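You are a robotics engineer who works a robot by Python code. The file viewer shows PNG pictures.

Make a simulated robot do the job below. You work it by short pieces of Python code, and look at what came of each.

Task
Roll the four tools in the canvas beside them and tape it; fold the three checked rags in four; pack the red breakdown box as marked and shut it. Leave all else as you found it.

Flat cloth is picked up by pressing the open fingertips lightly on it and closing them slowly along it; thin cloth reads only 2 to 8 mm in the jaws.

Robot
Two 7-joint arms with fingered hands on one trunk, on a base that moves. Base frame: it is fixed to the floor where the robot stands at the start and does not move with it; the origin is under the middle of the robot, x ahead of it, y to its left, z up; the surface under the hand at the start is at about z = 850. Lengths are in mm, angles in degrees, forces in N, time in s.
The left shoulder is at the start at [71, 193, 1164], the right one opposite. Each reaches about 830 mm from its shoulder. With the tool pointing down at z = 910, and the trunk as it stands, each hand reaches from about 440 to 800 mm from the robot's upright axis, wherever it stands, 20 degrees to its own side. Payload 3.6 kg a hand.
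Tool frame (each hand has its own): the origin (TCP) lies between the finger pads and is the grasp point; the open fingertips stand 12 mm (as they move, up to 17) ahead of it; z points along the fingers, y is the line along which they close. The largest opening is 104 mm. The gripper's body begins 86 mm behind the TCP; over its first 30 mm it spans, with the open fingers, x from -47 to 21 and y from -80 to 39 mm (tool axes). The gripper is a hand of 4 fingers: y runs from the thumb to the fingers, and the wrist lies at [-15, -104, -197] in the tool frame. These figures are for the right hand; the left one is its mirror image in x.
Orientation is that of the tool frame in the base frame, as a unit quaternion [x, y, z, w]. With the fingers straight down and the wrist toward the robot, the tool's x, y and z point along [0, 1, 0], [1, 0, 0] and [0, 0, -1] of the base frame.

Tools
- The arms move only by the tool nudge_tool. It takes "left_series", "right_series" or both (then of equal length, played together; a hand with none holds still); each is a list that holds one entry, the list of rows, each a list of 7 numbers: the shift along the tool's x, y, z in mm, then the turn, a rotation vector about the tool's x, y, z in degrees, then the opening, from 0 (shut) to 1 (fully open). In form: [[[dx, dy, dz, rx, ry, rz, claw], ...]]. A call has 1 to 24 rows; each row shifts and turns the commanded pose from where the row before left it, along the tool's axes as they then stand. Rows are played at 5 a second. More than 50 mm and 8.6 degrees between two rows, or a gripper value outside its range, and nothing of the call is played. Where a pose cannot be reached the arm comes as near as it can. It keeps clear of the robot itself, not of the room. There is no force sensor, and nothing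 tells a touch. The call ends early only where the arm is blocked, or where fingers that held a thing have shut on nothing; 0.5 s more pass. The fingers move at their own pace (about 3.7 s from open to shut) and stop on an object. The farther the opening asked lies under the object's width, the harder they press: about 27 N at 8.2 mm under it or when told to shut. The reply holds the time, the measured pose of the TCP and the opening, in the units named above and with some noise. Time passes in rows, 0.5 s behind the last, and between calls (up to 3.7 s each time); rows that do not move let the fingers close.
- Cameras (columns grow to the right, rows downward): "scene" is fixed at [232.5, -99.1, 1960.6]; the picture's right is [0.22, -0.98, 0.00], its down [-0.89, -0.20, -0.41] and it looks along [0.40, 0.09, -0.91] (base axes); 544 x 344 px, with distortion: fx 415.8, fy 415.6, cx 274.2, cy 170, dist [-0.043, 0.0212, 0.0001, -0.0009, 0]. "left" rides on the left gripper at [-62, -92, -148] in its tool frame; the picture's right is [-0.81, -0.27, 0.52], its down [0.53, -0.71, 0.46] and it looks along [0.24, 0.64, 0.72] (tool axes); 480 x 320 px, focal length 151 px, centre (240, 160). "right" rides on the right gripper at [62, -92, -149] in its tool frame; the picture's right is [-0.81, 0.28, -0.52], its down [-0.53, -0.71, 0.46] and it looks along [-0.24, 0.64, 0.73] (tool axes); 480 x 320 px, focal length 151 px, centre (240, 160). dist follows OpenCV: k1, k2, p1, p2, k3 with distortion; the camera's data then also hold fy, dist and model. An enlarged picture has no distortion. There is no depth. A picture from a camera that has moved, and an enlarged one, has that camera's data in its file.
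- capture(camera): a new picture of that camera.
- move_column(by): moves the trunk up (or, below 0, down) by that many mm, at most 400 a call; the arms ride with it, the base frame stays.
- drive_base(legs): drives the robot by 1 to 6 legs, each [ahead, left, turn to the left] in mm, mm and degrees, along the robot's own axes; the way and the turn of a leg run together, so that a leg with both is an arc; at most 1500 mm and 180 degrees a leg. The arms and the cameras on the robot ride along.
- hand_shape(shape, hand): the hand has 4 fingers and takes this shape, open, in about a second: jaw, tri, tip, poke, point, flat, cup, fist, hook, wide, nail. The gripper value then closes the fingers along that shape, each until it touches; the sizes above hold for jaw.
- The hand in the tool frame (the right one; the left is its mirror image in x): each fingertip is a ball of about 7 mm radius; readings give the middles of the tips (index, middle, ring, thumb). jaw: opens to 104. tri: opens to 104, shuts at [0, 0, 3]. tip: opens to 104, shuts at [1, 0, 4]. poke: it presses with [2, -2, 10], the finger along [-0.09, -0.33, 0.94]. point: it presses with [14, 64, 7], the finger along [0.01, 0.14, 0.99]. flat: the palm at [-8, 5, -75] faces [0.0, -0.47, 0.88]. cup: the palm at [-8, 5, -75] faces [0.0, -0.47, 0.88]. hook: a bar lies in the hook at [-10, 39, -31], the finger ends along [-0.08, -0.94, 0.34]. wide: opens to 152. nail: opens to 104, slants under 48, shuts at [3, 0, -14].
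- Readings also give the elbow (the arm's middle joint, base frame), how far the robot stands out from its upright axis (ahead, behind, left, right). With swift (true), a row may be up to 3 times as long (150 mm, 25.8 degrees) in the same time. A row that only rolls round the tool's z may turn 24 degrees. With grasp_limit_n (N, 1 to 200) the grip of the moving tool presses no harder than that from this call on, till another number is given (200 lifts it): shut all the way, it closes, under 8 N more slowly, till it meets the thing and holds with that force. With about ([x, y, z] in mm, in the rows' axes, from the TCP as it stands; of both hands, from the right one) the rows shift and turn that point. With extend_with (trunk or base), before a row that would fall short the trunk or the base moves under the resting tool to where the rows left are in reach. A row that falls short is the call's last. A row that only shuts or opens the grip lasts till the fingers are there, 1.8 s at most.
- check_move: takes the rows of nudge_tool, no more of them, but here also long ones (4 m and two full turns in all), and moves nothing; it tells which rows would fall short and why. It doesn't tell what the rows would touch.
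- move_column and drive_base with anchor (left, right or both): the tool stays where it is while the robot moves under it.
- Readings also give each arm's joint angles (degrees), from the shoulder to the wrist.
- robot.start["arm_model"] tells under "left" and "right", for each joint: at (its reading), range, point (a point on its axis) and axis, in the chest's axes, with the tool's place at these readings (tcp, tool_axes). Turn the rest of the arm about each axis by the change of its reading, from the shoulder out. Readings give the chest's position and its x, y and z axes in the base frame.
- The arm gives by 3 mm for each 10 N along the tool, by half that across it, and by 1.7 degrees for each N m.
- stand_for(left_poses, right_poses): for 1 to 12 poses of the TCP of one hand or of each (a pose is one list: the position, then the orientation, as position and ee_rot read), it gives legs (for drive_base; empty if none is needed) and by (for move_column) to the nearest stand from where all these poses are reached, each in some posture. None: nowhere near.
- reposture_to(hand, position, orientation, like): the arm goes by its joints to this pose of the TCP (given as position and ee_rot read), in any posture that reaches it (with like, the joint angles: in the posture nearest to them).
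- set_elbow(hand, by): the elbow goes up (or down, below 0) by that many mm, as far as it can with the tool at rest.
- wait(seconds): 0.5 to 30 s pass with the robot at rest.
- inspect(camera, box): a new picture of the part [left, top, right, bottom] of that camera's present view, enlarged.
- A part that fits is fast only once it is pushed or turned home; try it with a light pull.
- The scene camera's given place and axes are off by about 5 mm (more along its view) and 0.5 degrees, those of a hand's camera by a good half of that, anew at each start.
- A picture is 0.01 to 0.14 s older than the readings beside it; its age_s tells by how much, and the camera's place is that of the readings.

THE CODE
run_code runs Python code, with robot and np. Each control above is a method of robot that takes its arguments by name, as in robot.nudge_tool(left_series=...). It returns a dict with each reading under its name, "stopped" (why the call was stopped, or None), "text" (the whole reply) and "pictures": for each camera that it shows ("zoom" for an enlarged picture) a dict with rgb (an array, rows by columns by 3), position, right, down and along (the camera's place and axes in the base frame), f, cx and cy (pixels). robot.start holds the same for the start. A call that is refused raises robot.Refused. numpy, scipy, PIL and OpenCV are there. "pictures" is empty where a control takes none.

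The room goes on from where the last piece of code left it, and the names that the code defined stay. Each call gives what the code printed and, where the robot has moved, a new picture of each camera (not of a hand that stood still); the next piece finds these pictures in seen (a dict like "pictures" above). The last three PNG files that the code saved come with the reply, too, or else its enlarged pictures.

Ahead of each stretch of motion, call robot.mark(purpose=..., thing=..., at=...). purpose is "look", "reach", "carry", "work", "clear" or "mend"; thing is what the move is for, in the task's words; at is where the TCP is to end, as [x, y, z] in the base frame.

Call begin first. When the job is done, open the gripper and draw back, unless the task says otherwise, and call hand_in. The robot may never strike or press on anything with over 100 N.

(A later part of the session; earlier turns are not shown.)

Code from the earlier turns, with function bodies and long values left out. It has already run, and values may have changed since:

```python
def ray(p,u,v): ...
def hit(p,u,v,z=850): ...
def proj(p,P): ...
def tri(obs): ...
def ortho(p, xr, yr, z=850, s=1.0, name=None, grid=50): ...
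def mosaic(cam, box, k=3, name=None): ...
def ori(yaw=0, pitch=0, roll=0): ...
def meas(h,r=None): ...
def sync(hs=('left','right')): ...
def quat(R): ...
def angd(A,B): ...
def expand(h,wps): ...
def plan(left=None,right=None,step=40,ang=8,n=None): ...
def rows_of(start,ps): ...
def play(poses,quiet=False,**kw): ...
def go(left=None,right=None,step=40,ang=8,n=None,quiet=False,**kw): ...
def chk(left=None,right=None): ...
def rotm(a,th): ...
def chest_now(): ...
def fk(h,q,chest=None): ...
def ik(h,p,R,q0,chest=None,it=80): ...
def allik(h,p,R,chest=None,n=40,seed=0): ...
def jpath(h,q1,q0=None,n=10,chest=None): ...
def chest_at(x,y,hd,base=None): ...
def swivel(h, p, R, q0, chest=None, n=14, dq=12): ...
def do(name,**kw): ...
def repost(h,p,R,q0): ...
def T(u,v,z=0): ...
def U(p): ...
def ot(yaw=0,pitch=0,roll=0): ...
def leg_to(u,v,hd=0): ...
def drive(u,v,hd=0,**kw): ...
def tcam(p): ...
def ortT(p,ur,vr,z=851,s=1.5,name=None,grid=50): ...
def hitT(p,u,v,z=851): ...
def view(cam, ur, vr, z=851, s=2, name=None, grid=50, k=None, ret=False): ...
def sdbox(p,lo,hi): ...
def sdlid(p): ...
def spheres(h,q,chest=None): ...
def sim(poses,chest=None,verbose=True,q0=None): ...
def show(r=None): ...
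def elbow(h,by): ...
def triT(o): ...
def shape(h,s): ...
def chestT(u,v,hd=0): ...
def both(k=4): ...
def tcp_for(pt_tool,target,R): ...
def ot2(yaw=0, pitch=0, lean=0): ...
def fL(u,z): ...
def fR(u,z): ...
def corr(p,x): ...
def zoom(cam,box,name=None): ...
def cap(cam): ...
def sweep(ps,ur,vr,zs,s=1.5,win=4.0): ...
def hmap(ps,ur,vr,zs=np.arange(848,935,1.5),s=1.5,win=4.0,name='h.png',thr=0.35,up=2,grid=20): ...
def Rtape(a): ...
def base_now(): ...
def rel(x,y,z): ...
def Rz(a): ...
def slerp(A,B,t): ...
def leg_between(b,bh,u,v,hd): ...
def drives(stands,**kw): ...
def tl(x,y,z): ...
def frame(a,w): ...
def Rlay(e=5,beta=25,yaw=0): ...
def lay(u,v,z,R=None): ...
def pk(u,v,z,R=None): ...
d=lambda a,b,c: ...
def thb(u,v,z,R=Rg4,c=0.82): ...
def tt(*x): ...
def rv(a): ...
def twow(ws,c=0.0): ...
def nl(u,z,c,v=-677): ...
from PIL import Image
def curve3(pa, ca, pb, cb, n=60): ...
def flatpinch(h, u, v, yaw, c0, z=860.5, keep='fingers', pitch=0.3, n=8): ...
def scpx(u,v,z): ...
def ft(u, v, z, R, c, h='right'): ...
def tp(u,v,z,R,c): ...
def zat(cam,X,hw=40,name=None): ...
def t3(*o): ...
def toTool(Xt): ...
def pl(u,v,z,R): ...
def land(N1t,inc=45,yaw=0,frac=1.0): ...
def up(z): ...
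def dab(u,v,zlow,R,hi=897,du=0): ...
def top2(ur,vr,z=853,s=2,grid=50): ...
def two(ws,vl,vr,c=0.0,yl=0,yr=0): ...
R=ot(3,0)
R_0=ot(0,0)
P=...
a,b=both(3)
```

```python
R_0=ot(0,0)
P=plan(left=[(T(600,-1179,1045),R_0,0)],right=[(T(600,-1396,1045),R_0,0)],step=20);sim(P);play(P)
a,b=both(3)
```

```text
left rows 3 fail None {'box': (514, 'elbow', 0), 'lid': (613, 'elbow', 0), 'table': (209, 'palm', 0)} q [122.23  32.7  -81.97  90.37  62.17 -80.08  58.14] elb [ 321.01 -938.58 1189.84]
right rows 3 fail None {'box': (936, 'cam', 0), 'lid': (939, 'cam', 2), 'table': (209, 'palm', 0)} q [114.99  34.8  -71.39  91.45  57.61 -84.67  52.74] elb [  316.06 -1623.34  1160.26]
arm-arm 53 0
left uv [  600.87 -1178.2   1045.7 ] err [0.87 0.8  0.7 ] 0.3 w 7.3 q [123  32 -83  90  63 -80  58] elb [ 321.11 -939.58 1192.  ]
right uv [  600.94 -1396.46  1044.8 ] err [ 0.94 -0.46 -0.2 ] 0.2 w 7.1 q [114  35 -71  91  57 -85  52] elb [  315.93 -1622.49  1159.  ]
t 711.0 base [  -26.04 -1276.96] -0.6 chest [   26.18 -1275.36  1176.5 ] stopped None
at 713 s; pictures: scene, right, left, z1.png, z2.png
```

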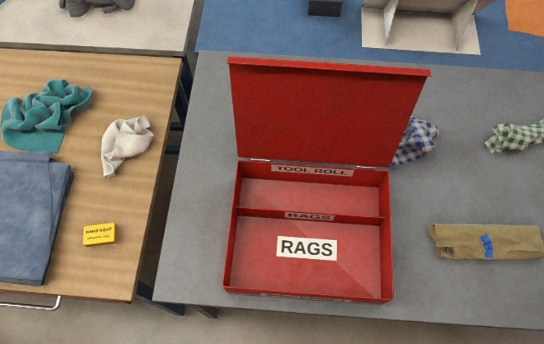

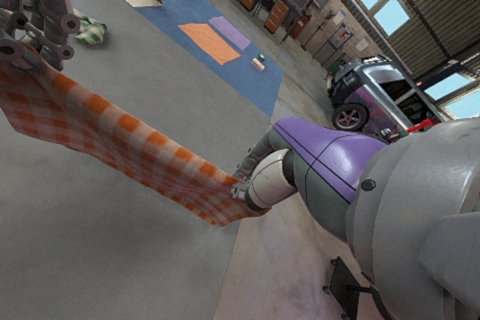

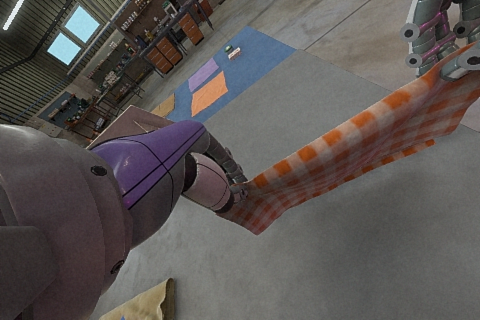

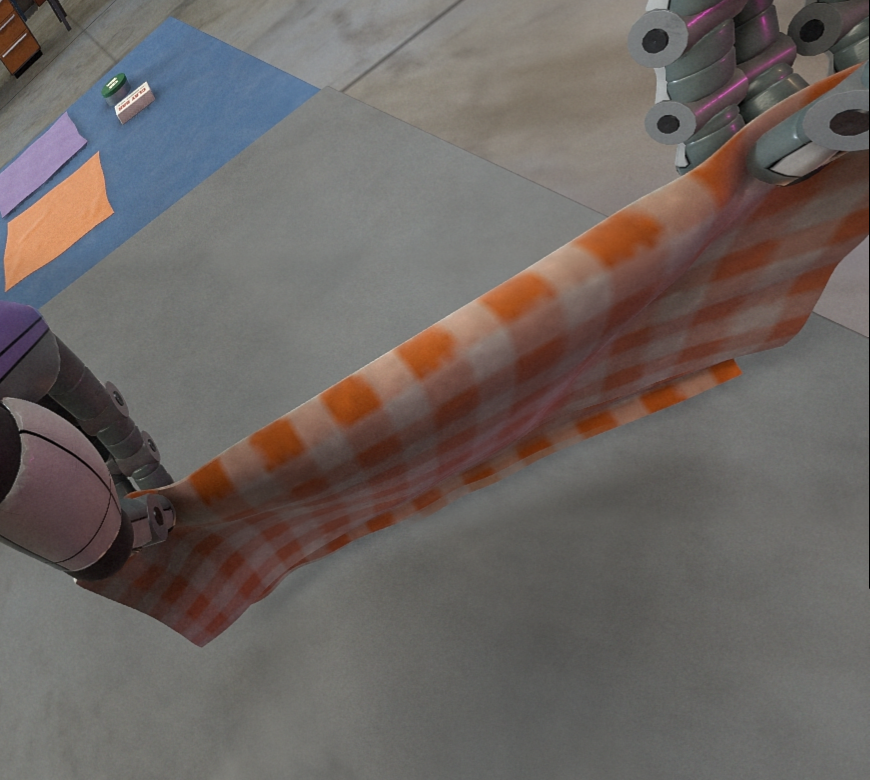

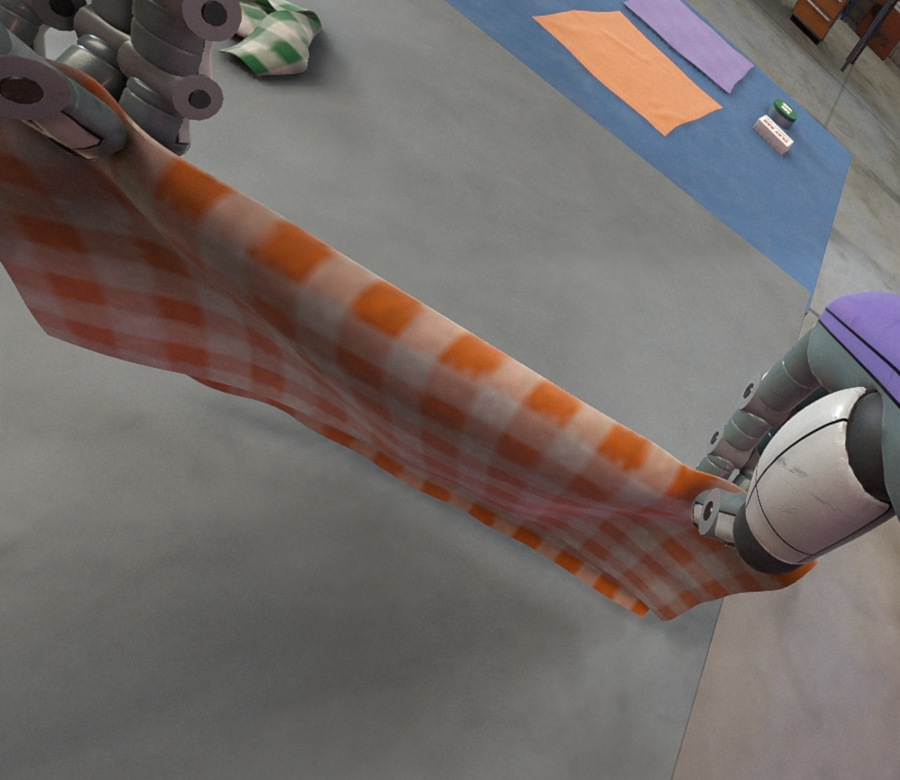

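```python
print(triT([(a,742,374),(b,646,616)]),triT([(a,795,338),(b,667,620)]),triT([(a,202,646),(b,48,335)]))
m1=mosaic('left',[340,110,470,200],6,'z1.png');m2=mosaic('right',[130,160,260,240],6,'z2.png');m3=mosaic('left',[225,170,355,245],6,'c.png')
for n_ in ('z1.png','z2.png','c.png'):
    im=np.array(Image.open(n_)).astype(float);Image.fromarray(np.uint8(np.clip(255*(im/190)**0.8,0,255))).resize((int(im.shape[1]*1.5),int(im.shape[0]*1.5)),Image.LANCZOS).save(n_)
```

```text
(array([  592.58, -1436.95,   890.84]), array([2.4, 2.4])) (array([  586.49, -1438.61,   925.07]), array([1.9, 1.9])) (array([  581.13, -1124.13,   910.21]), array([0.7, 0.7]))
at 713 s; pictures: z1.png, z2.png, c.png
```

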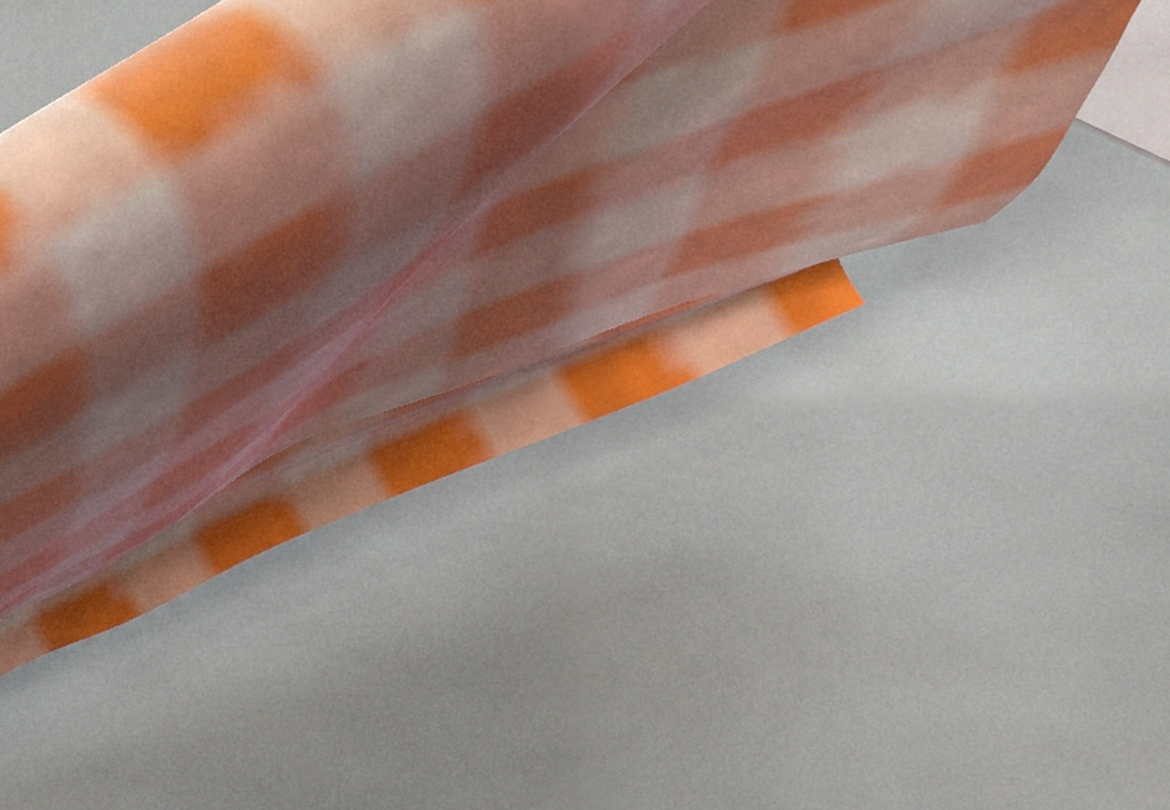

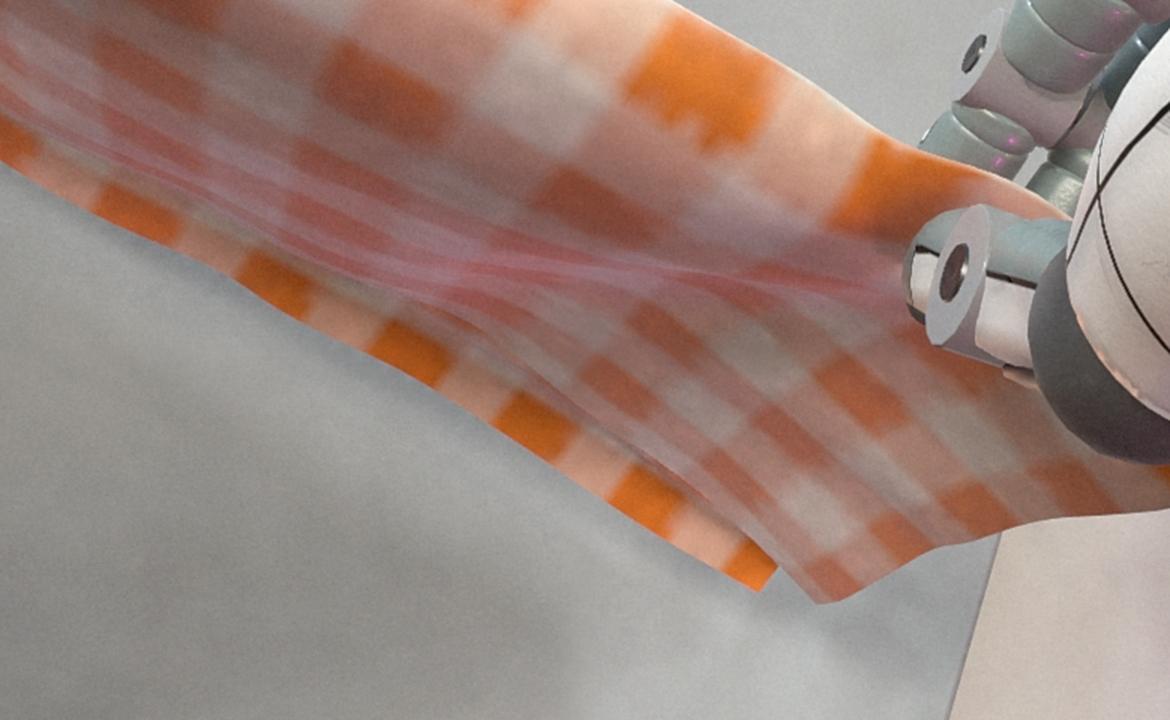

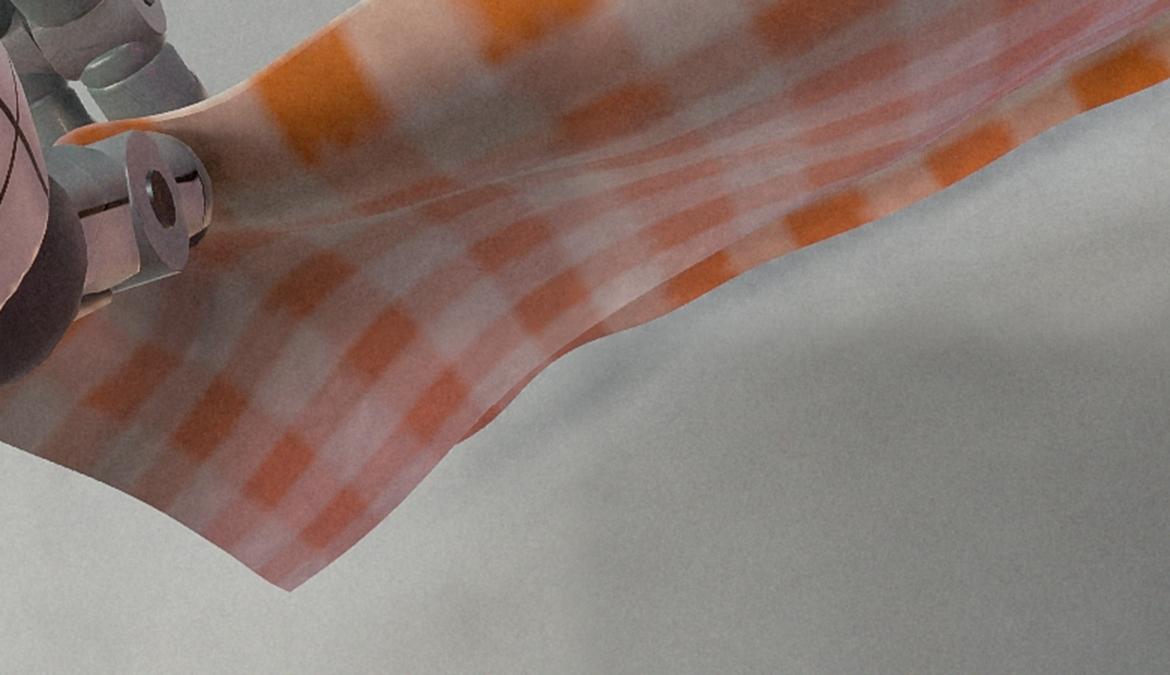

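```python
ws=[(622,1016,0),(590,1001,0),(545,972,0),(485,918,0),(438,875,0),(420,867,0)]
P=plan(**two(ws,-1179,-1396),step=[25,30,30,30,25,15]);sim(P);play(P,True)
P=plan(**two([(418,867,0,0.36),(418,867,0,0.36),(414,890,0,0.36)],-1179,-1396),n=[3,3,2]);play(P)
ml,mr=top2((370,620),(-1470,-1100),z=855)
```

```text
left rows 14 fail None {'box': (452, 'elbow', 13), 'lid': (593, 'elbow', 11), 'table': (49, 'palm', 13)} q [102.75  45.65 -95.71 131.23  33.54 -83.97  90.81] elb [ 273.13 -879.9  1100.48]
right rows 14 fail None {'box': (916, 'cam', 13), 'lid': (933, 'cam', 1), 'table': (49, 'palm', 13)} q [ 90.94  50.66 -82.64 132.48  31.43 -85.23  81.66] elb [  241.31 -1690.84  1069.36]
arm-arm 53 1
left uv [  414.24 -1177.79   891.3 ] err [0.24 1.21 1.3 ] 0.2 w 35.7 q [105  46 -94 134  38 -87  91] elb [ 273.96 -876.83 1112.  ]
right uv [  414.62 -1396.6    889.7 ] err [ 0.62 -0.6  -0.3 ] 0.2 w 35.7 q [ 94  51 -82 135  35 -88  82] elb [  244.5 -1693.6  1082. ]
t 719.6 base [  -26.06 -1277.06] -0.6 chest [   26.08 -1275.34  1175.9 ] stopped None
at 720 s; pictures: scene, right, left, a.png, b.png
```

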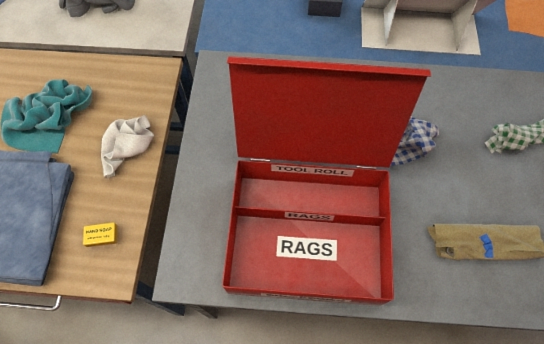

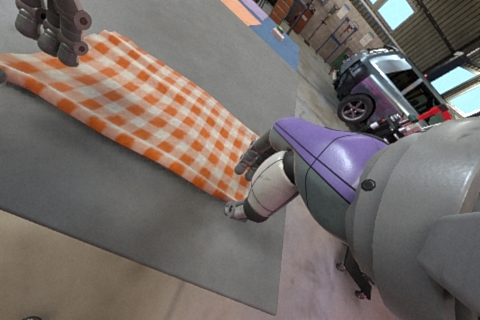

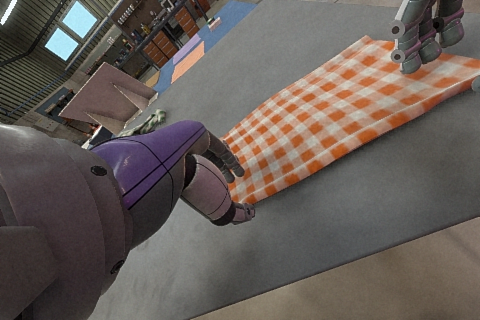

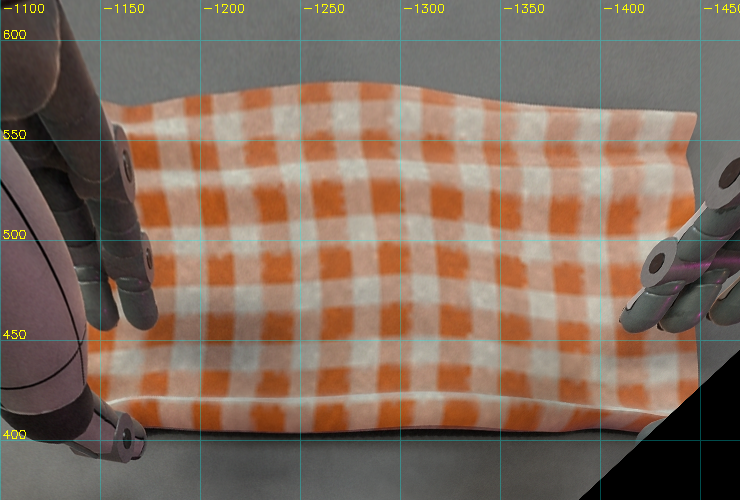

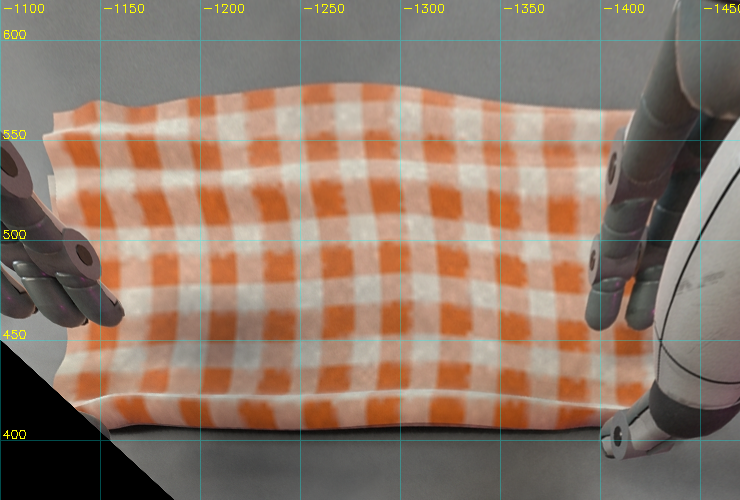

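```python
robot.mark(purpose='mend',thing='orange checked rag',at=T(556,-1150,860).tolist())
P=plan(**two([(470,915,0,0.3),(556,900,0,0.3)],-1150,-1424),step=30);sim(P);play(P)
ml,mr=top2((480,610),(-1470,-1100),z=856,s=3,grid=20)
z1=zat('left',T(550,-1140,856),35,'z1.png');z2=zat('right',T(550,-1432,856),35,'z2.png')
Image.fromarray(np.vstack([np.array(Image.open('a.png')),np.array(Image.open('b.png'))])).save('c.png')
```

```text
left rows 6 fail None {'box': (447, 'elbow', 2), 'lid': (591, 'elbow', 1), 'table': (80, 'palm', 0)} q [109.17  42.03 -90.7  103.69  47.21 -69.5   69.97] elb [ 291.68 -895.49 1126.3 ]
right rows 6 fail None {'box': (927, 'cam', 0), 'lid': (969, 'cam', 5), 'table': (80, 'palm', 0)} q [100.09  44.96 -78.76 104.31  44.88 -72.56  62.63] elb [  274.57 -1668.1   1096.68]
arm-arm 72 0
left uv [  555.78 -1149.33   900.9 ] err [-0.22  0.67  0.9 ] 0.2 w 31.5 q [109  42 -90 104  47 -70  70] elb [ 291.35 -895.64 1126.  ]
right uv [  556.76 -1425.08   900.  ] err [ 0.76 -1.08  0.  ] 0.2 w 31.9 q [100  45 -79 104  45 -72  62] elb [  274.69 -1667.83  1097.  ]
t 721.4 base [  -26.16 -1277.05] -0.6 chest [   25.46 -1275.45  1176.5 ] stopped None
at 721 s; pictures: scene, right, left, z1.png, z2.png, c.png
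```

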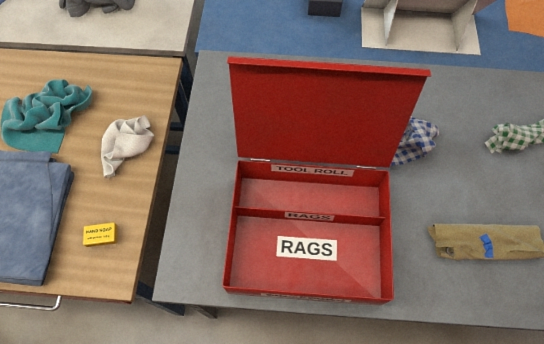

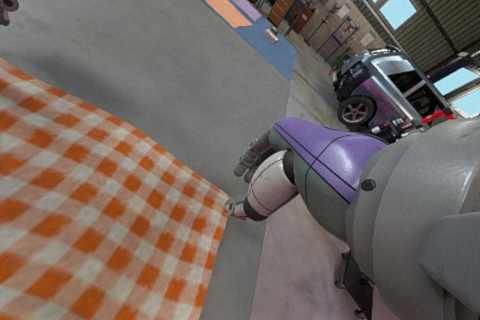

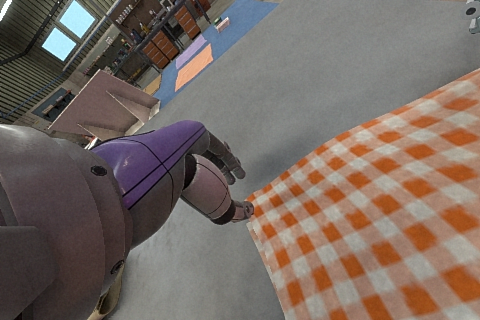

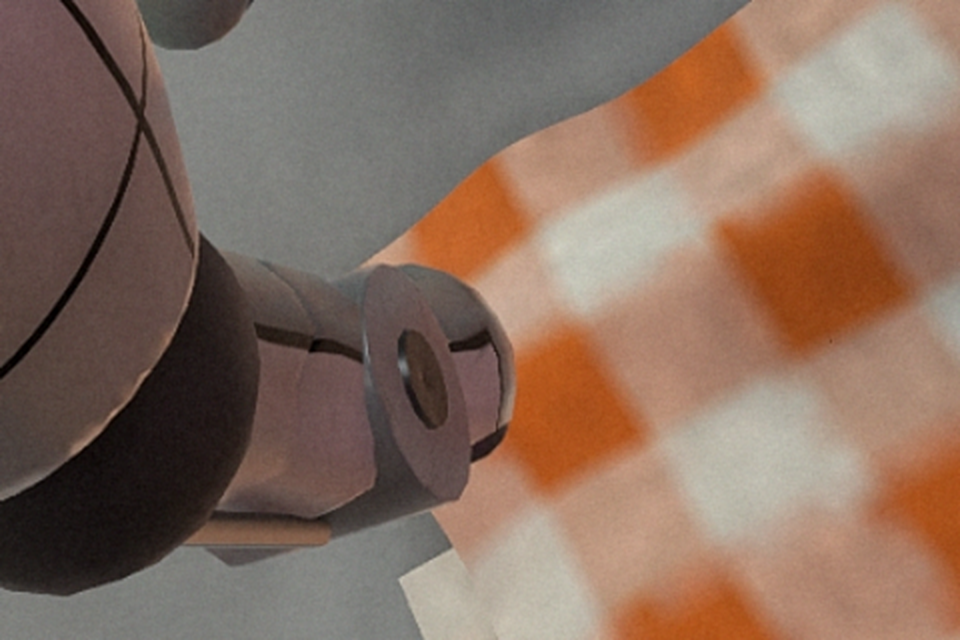

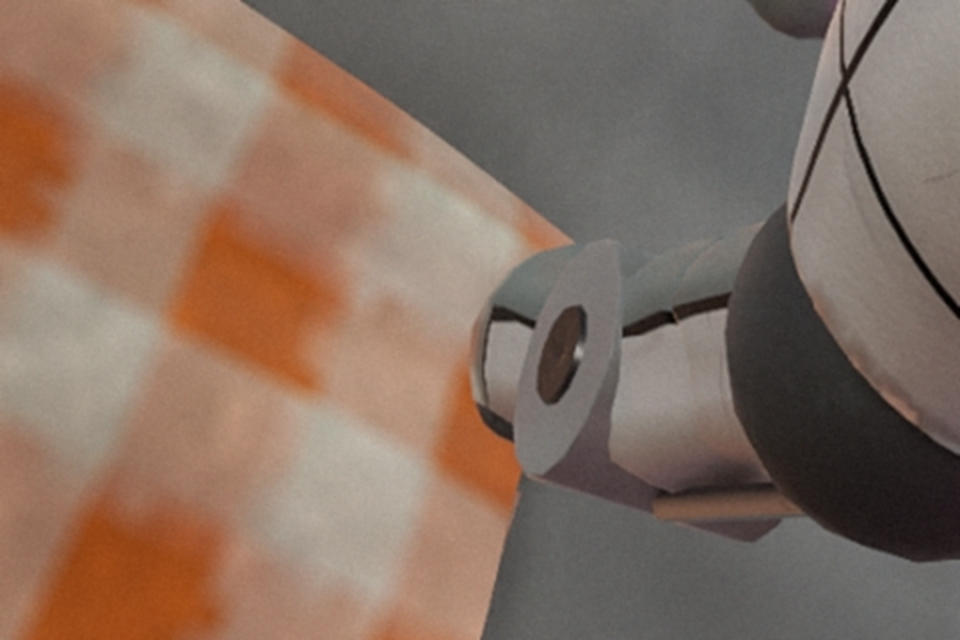

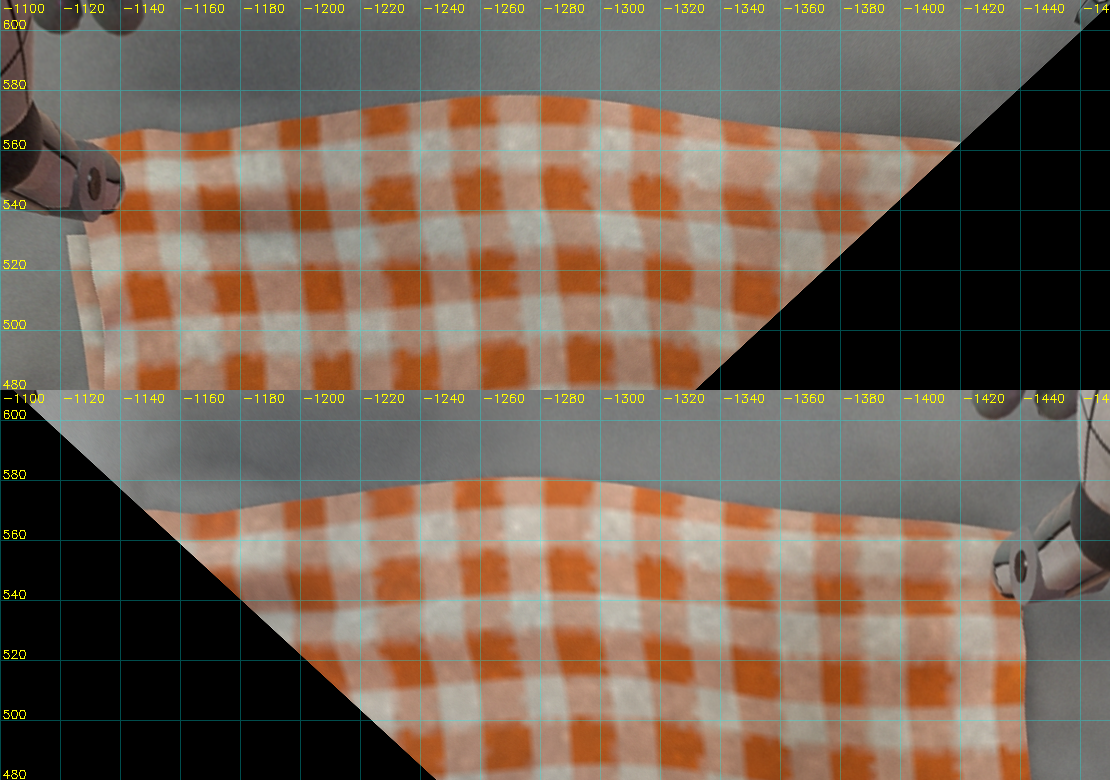

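```python
o1,c1=flatpinch('left',558,-1150,0,0.2,z=858.7,keep='mid',pitch=-1)
o2,c2=flatpinch('right',557,-1420,0,0.2,z=858.7,keep='mid',pitch=-1)
up=lambda w,dz:(w[0]+np.array([0,0,dz]),w[1],w[2])
o1=up(o1,-0.8);c1=up(c1,-0.8)
P=plan(left=[up(o1,10),o1,o1,c1,c1],right=[up(o2,10),o2,o2,c2,c2],n=[3,2,1,6,2]);play(P,grasp_limit_n=18)
z1=zat('left',T(555,-1155,860),35,'z1.png');z2=zat('right',T(555,-1415,860),35,'z2.png')
```

```text
left uv [  558.44 -1149.83   861.7 ] err [0.44 0.17 3.1 ] 0.2 w 0.0 q [105  41 -91 100  44 -66  70] elb [ 292.43 -901.87 1106.  ]
right uv [  558.1  -1420.22   861.5 ] err [ 1.1  -0.22  2.1 ] 0.5 w 5.9 q [ 96  43 -80 101  41 -69  63] elb [  274.75 -1660.76  1078.  ]
t 726.0 base [  -26.04 -1276.96] -0.6 chest [   25.48 -1275.35  1176.5 ] stopped None
at 726 s; pictures: scene, right, left, z1.png, z2.png
```

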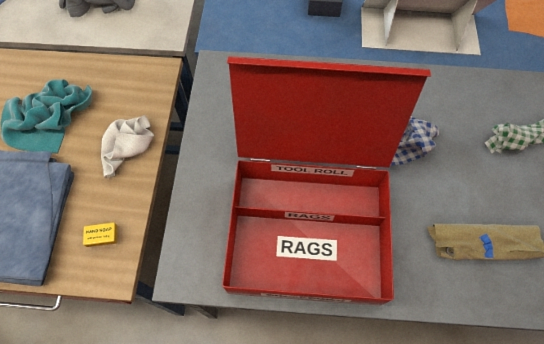

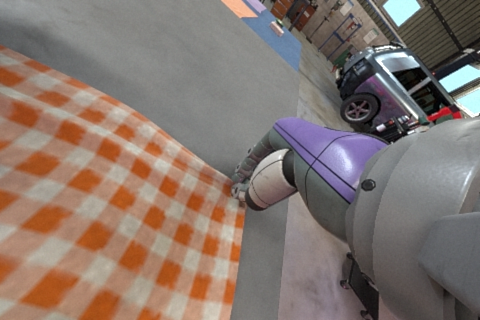

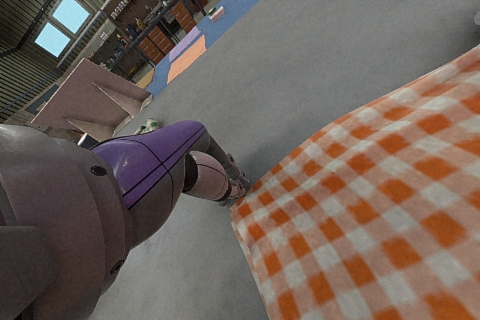

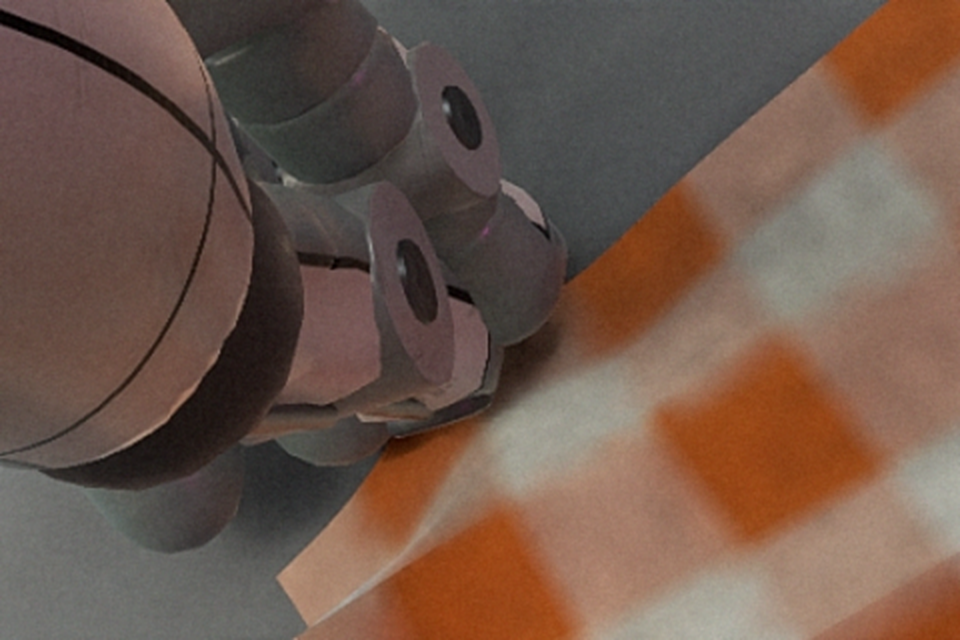

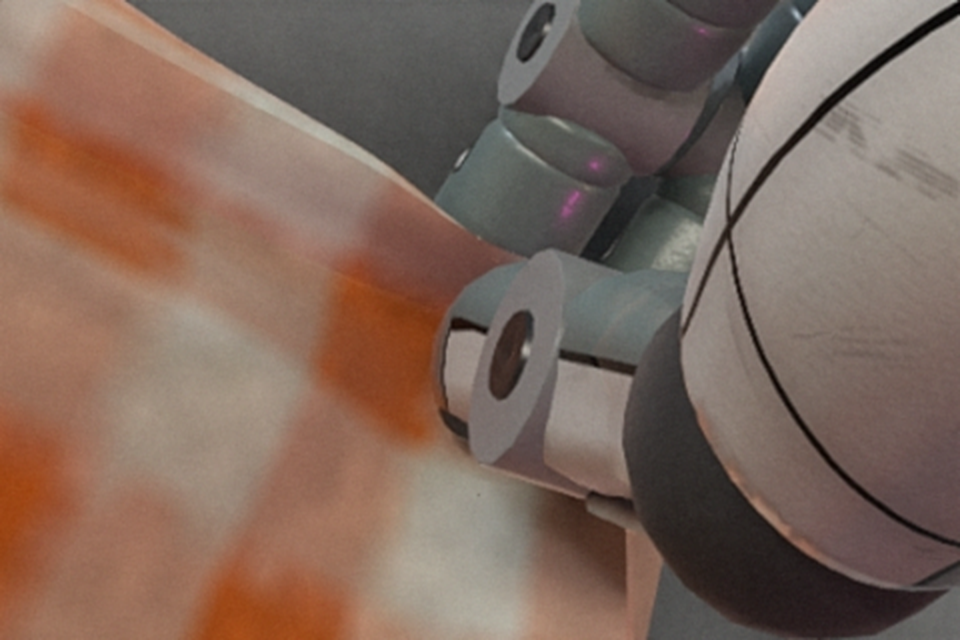

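```python
R=ot(0,0.8)
P=plan(left=[(T(558,-1150,870),R,0.0),(T(552,-1150,884),R,0.3),(T(552,-1150,884),R,0.3)],n=[1,3,2]);play(P)
ml,mr=top2((480,610),(-1260,-1100),z=856,s=4,grid=20)
z1=zat('left',T(550,-1150,856),35,'z1.png')
```

```text
left uv [  552.29 -1149.01   884.7 ] err [0.29 0.99 0.7 ] 0.2 w 31.3 q [107  42 -91 104  44 -68  72] elb [ 288.53 -894.2  1118.  ]
right uv [  558.2  -1420.24   861.5 ] err [ 1.2  -0.24  2.1 ] 0.3 w 5.9 q [ 96  43 -80 101  42 -69  63] elb [  274.75 -1660.76  1078.  ]
t 727.8 base [  -26.06 -1277.06] -0.6 chest [   25.8 -1275.2  1176. ] stopped None
at 728 s; pictures: scene, left, a.png, b.png, z1.png
```

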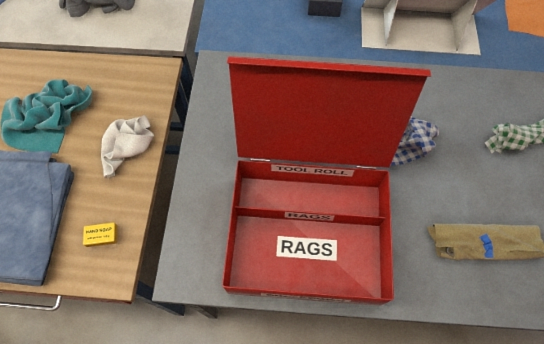

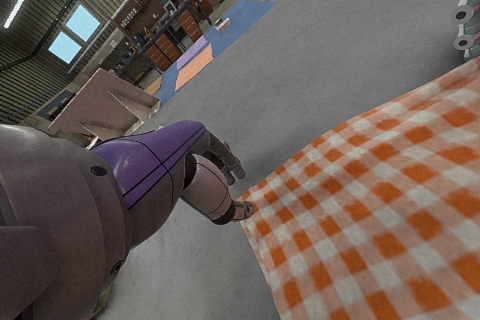

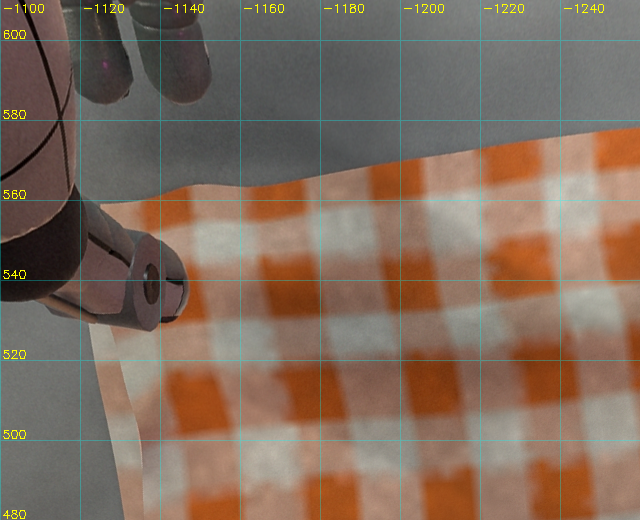

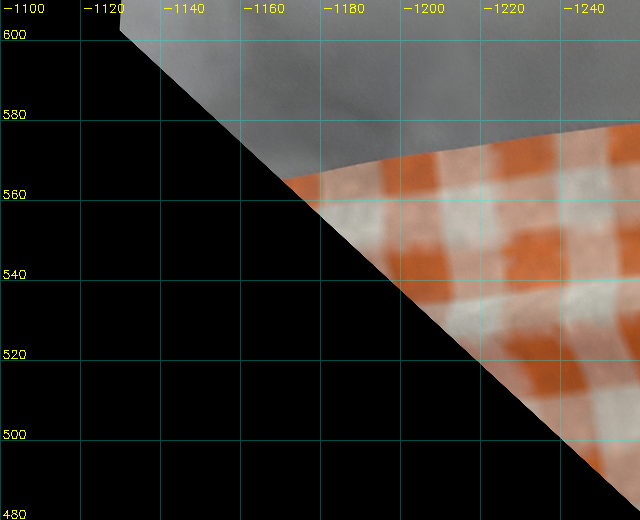

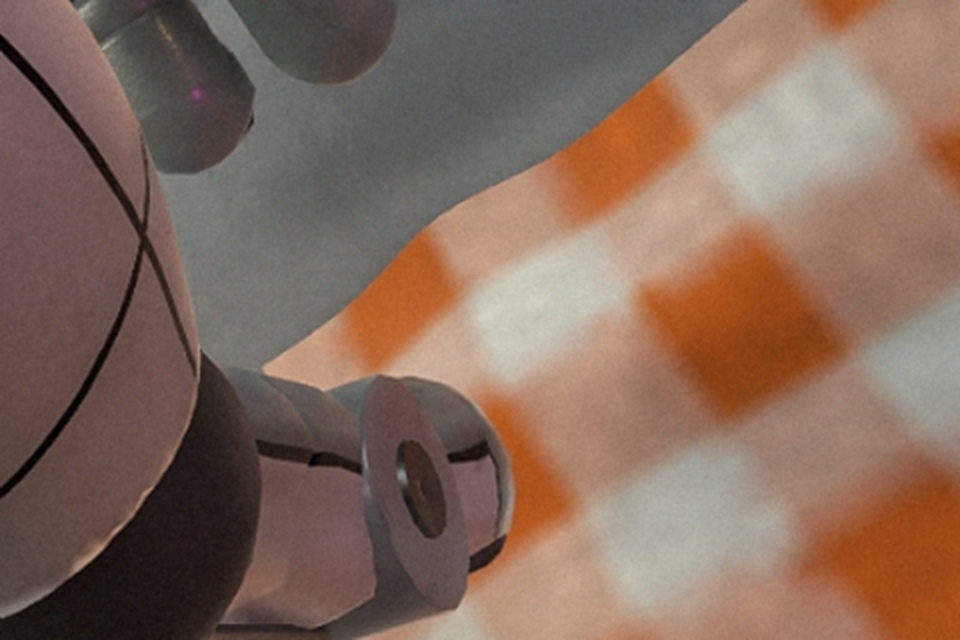

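```python
o1,c1=flatpinch('left',555,-1155,0,0.24,z=859.0,keep='fingers',pitch=0.6)
P=plan(left=[up(o1,8),o1,o1,c1,c1],n=[2,2,1,7,2]);play(P,grasp_limit_n=18)
z1=zat('left',T(560,-1160,860),35,'z1.png')
```

```text
left uv [  568.84 -1153.94   862.6 ] err [1.36 1.06 2.9 ] 0.2 w 0.0 q [105  39 -91  98  43 -66  70] elb [ 295.63 -907.41 1105.  ]
right uv [  558.2  -1420.24   861.5 ] err [ 1.2  -0.24  2.1 ] 0.5 w 5.7 q [ 96  43 -80 101  42 -69  63] elb [  274.75 -1660.76  1078.  ]
t 731.0 base [  -26.04 -1276.96] -0.6 chest [   25.59 -1275.27  1176.  ] stopped None
at 731 s; pictures: scene, left, z1.png
```

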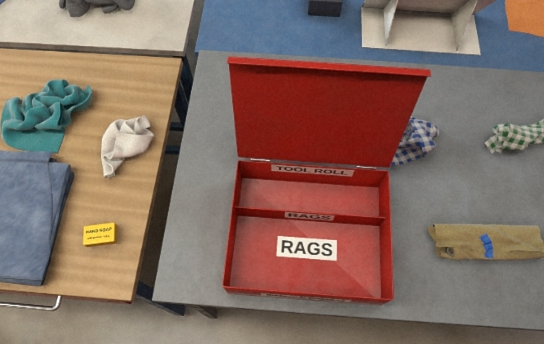

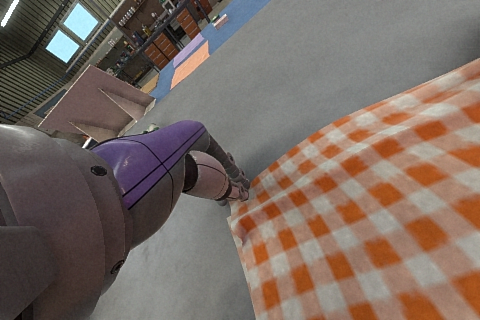

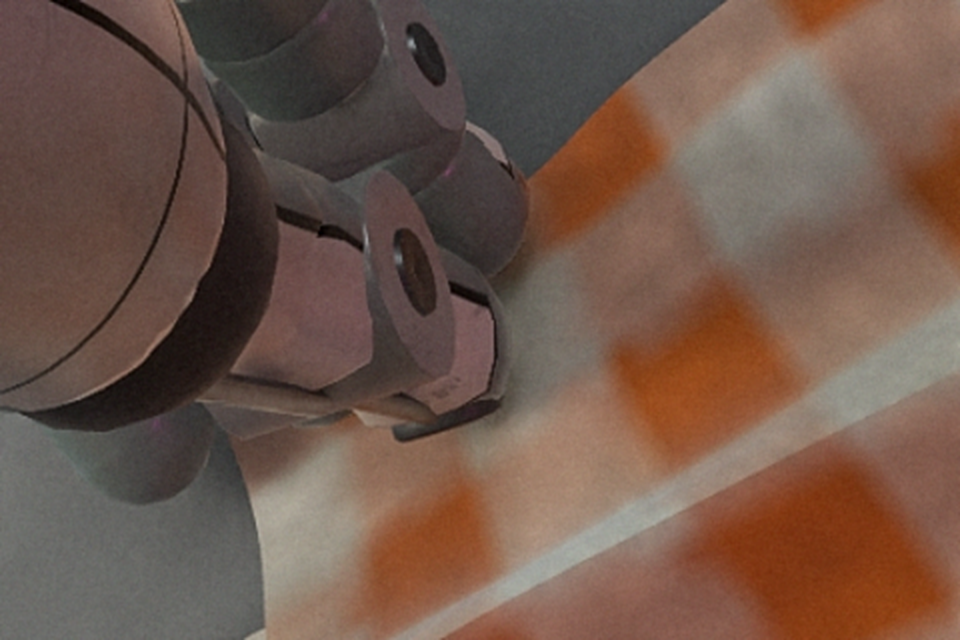

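```python
R=ot(0,-0.8)
P=plan(left=[(T(567,-1155,872),R,0.0),(T(548,-1155,884),R,0.28),(T(548,-1155,884),R,0.28)],n=[1,3,2]);play(P)
ml,mr=top2((480,610),(-1260,-1100),z=855,s=4,grid=20)
z1=zat('left',T(550,-1150,856),35,'z1.png')
```

```text
left uv [  548.64 -1154.42   885.  ] err [0.64 0.58 1.  ] 0.1 w 28.6 q [107  42 -91 104  46 -69  71] elb [ 292.04 -897.76 1120.  ]
right uv [  558.3  -1420.25   861.5 ] err [ 1.3  -0.25  2.1 ] 0.5 w 5.7 q [ 96  43 -80 101  41 -69  63] elb [  274.75 -1660.76  1079.  ]
t 733.1 base [  -26.06 -1277.06] -0.6 chest [   25.59 -1275.27  1177.  ] stopped None
at 733 s; pictures: scene, left, a.png, b.png, z1.png
```

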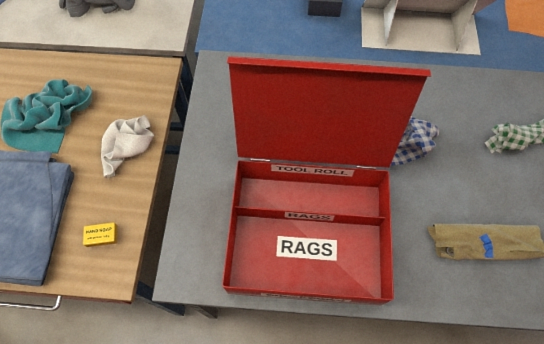

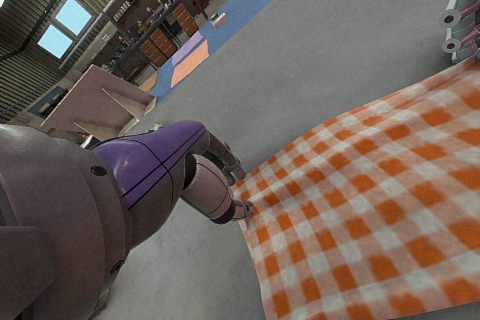

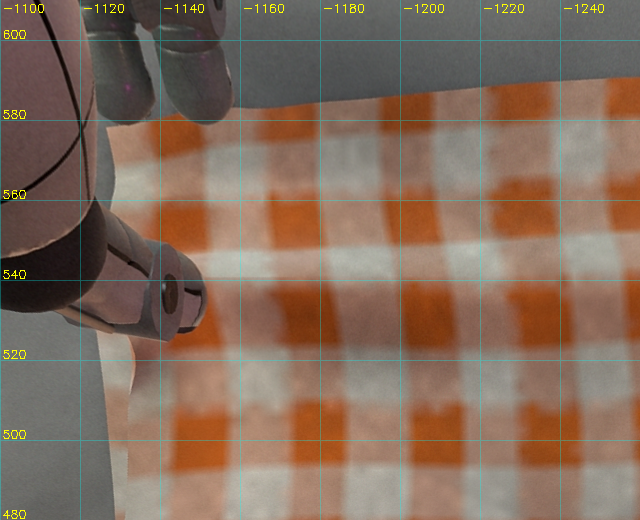

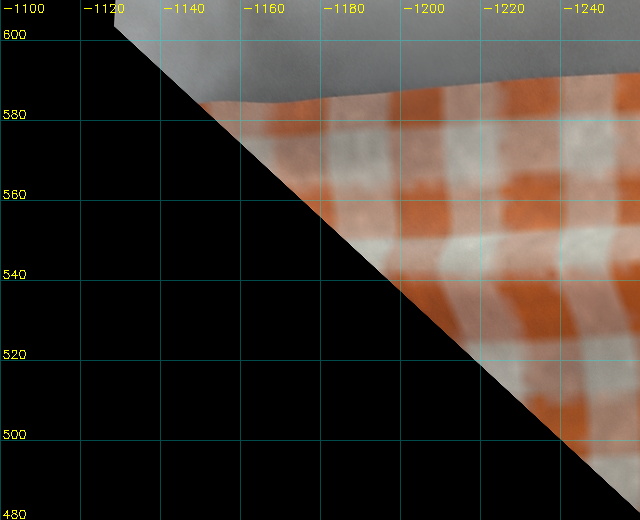

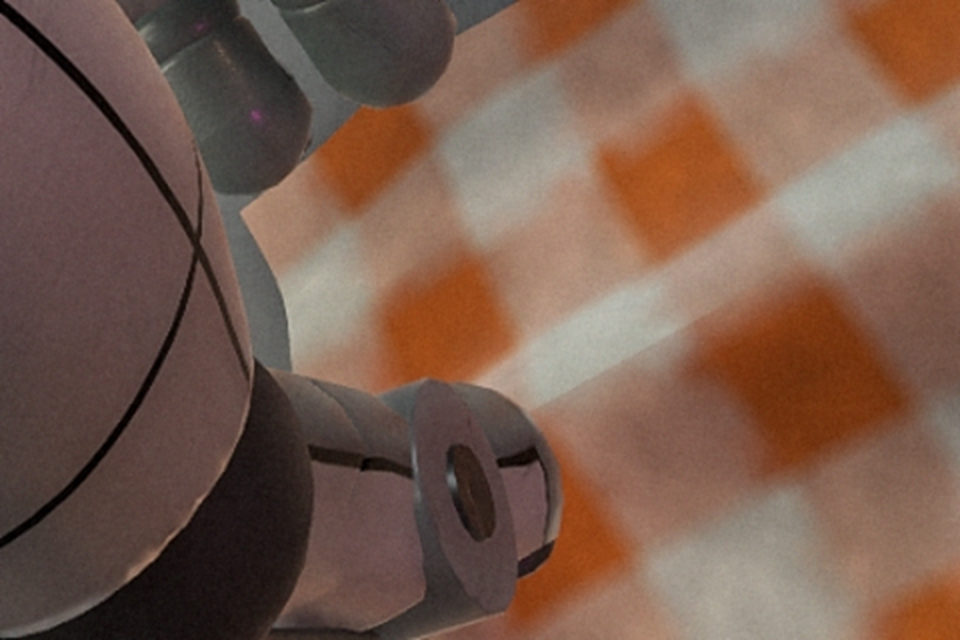

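```python
o1,c1=flatpinch('left',557.5,-1156,0,0.22,z=857.5,keep='thumb',pitch=-1.0)
P=plan(left=[up(o1,10),o1,o1,c1,c1],n=[2,2,1,7,2]);play(P,grasp_limit_n=18)
z1=zat('left',T(548,-1160,860),35,'z1.png')
```

```text
left uv [  547.81 -1155.91   861.7 ] err [1.75 0.09 3.5 ] 0.3 w 4.4 q [104  41 -92 103  43 -67  72] elb [ 290.6  -900.58 1106.  ]
right uv [  558.19 -1420.34   861.5 ] err [ 1.19 -0.34  2.1 ] 0.5 w 5.7 q [ 96  43 -80 101  41 -69  63] elb [  274.9  -1659.77  1079.  ]
t 736.3 base [  -26.06 -1277.06] -0.6 chest [   25.36 -1275.43  1177.1 ] stopped None
at 736 s; pictures: scene, left, z1.png
```

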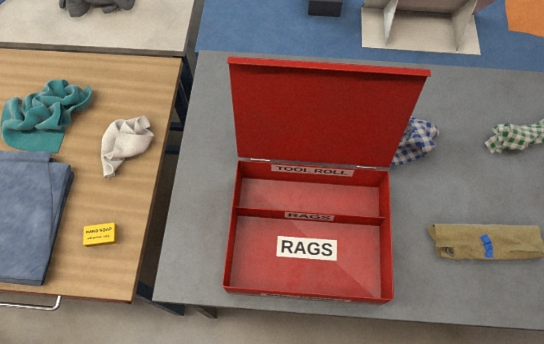

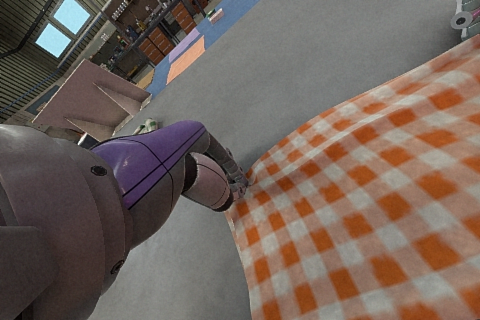

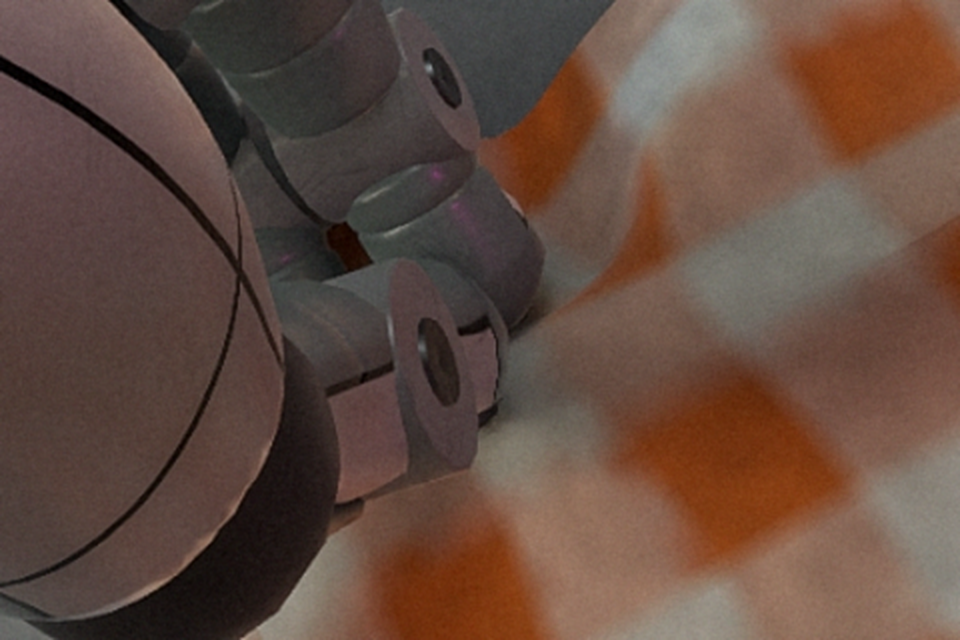

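```python
vl,vr=-1156,-1420
L=[(T(543,vl,885),ot(0,-1),0),(T(500,vl,925),ot(0,-4),0),(T(440,vl,948),ot(0,-10),0),(T(390,vl,945),ot(0,-16),0),(T(358,vl,930),ot(0,-20),0)]
Rr=[(T(553,vr,885),ot(0,-1),0),(T(508,vr,932),ot(0,-4),0),(T(443,vr,960),ot(0,-10),0),(T(388,vr,957),ot(0,-16),0),(T(353,vr,942),ot(0,-20),0)]
P=plan(left=L,right=Rr,step=[10,22,25,22,18]);sim(P);play(P)
ml,mr=top2((330,620),(-1490,-1080),z=852)
```

```text
left rows 15 fail None {'box': (448, 'elbow', 14), 'lid': (593, 'elbow', 14), 'table': (49, 'palm', 0)} q [111.7   50.86 -86.54 133.65  69.12 -89.46  82.43] elb [ 261.28 -859.22 1144.75]
right rows 15 fail None {'box': (939, 'cam', 0), 'lid': (963, 'cam', 0), 'table': (50, 'palm', 0)} q [102.52  55.4  -73.6  135.69  69.54 -95.06  76.73] elb [  238.17 -1708.91  1121.67]
arm-arm 100 3
left uv [  358.49 -1155.2    930.7 ] err [0.49 0.8  0.7 ] 0.4 w 1.5 q [112  51 -86 134  70 -90  82] elb [ 262.51 -858.91 1145.  ]
right uv [  353.77 -1420.47   941.  ] err [ 0.77 -0.47 -1.  ] 0.1 w 5.5 q [103  56 -74 136  70 -95  77] elb [  238.15 -1708.82  1121.  ]
t 739.8 base [  -26.06 -1277.06] -0.6 chest [   26.2  -1275.26  1176.6 ] stopped None
at 740 s; pictures: scene, right, left, a.png, b.png
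```

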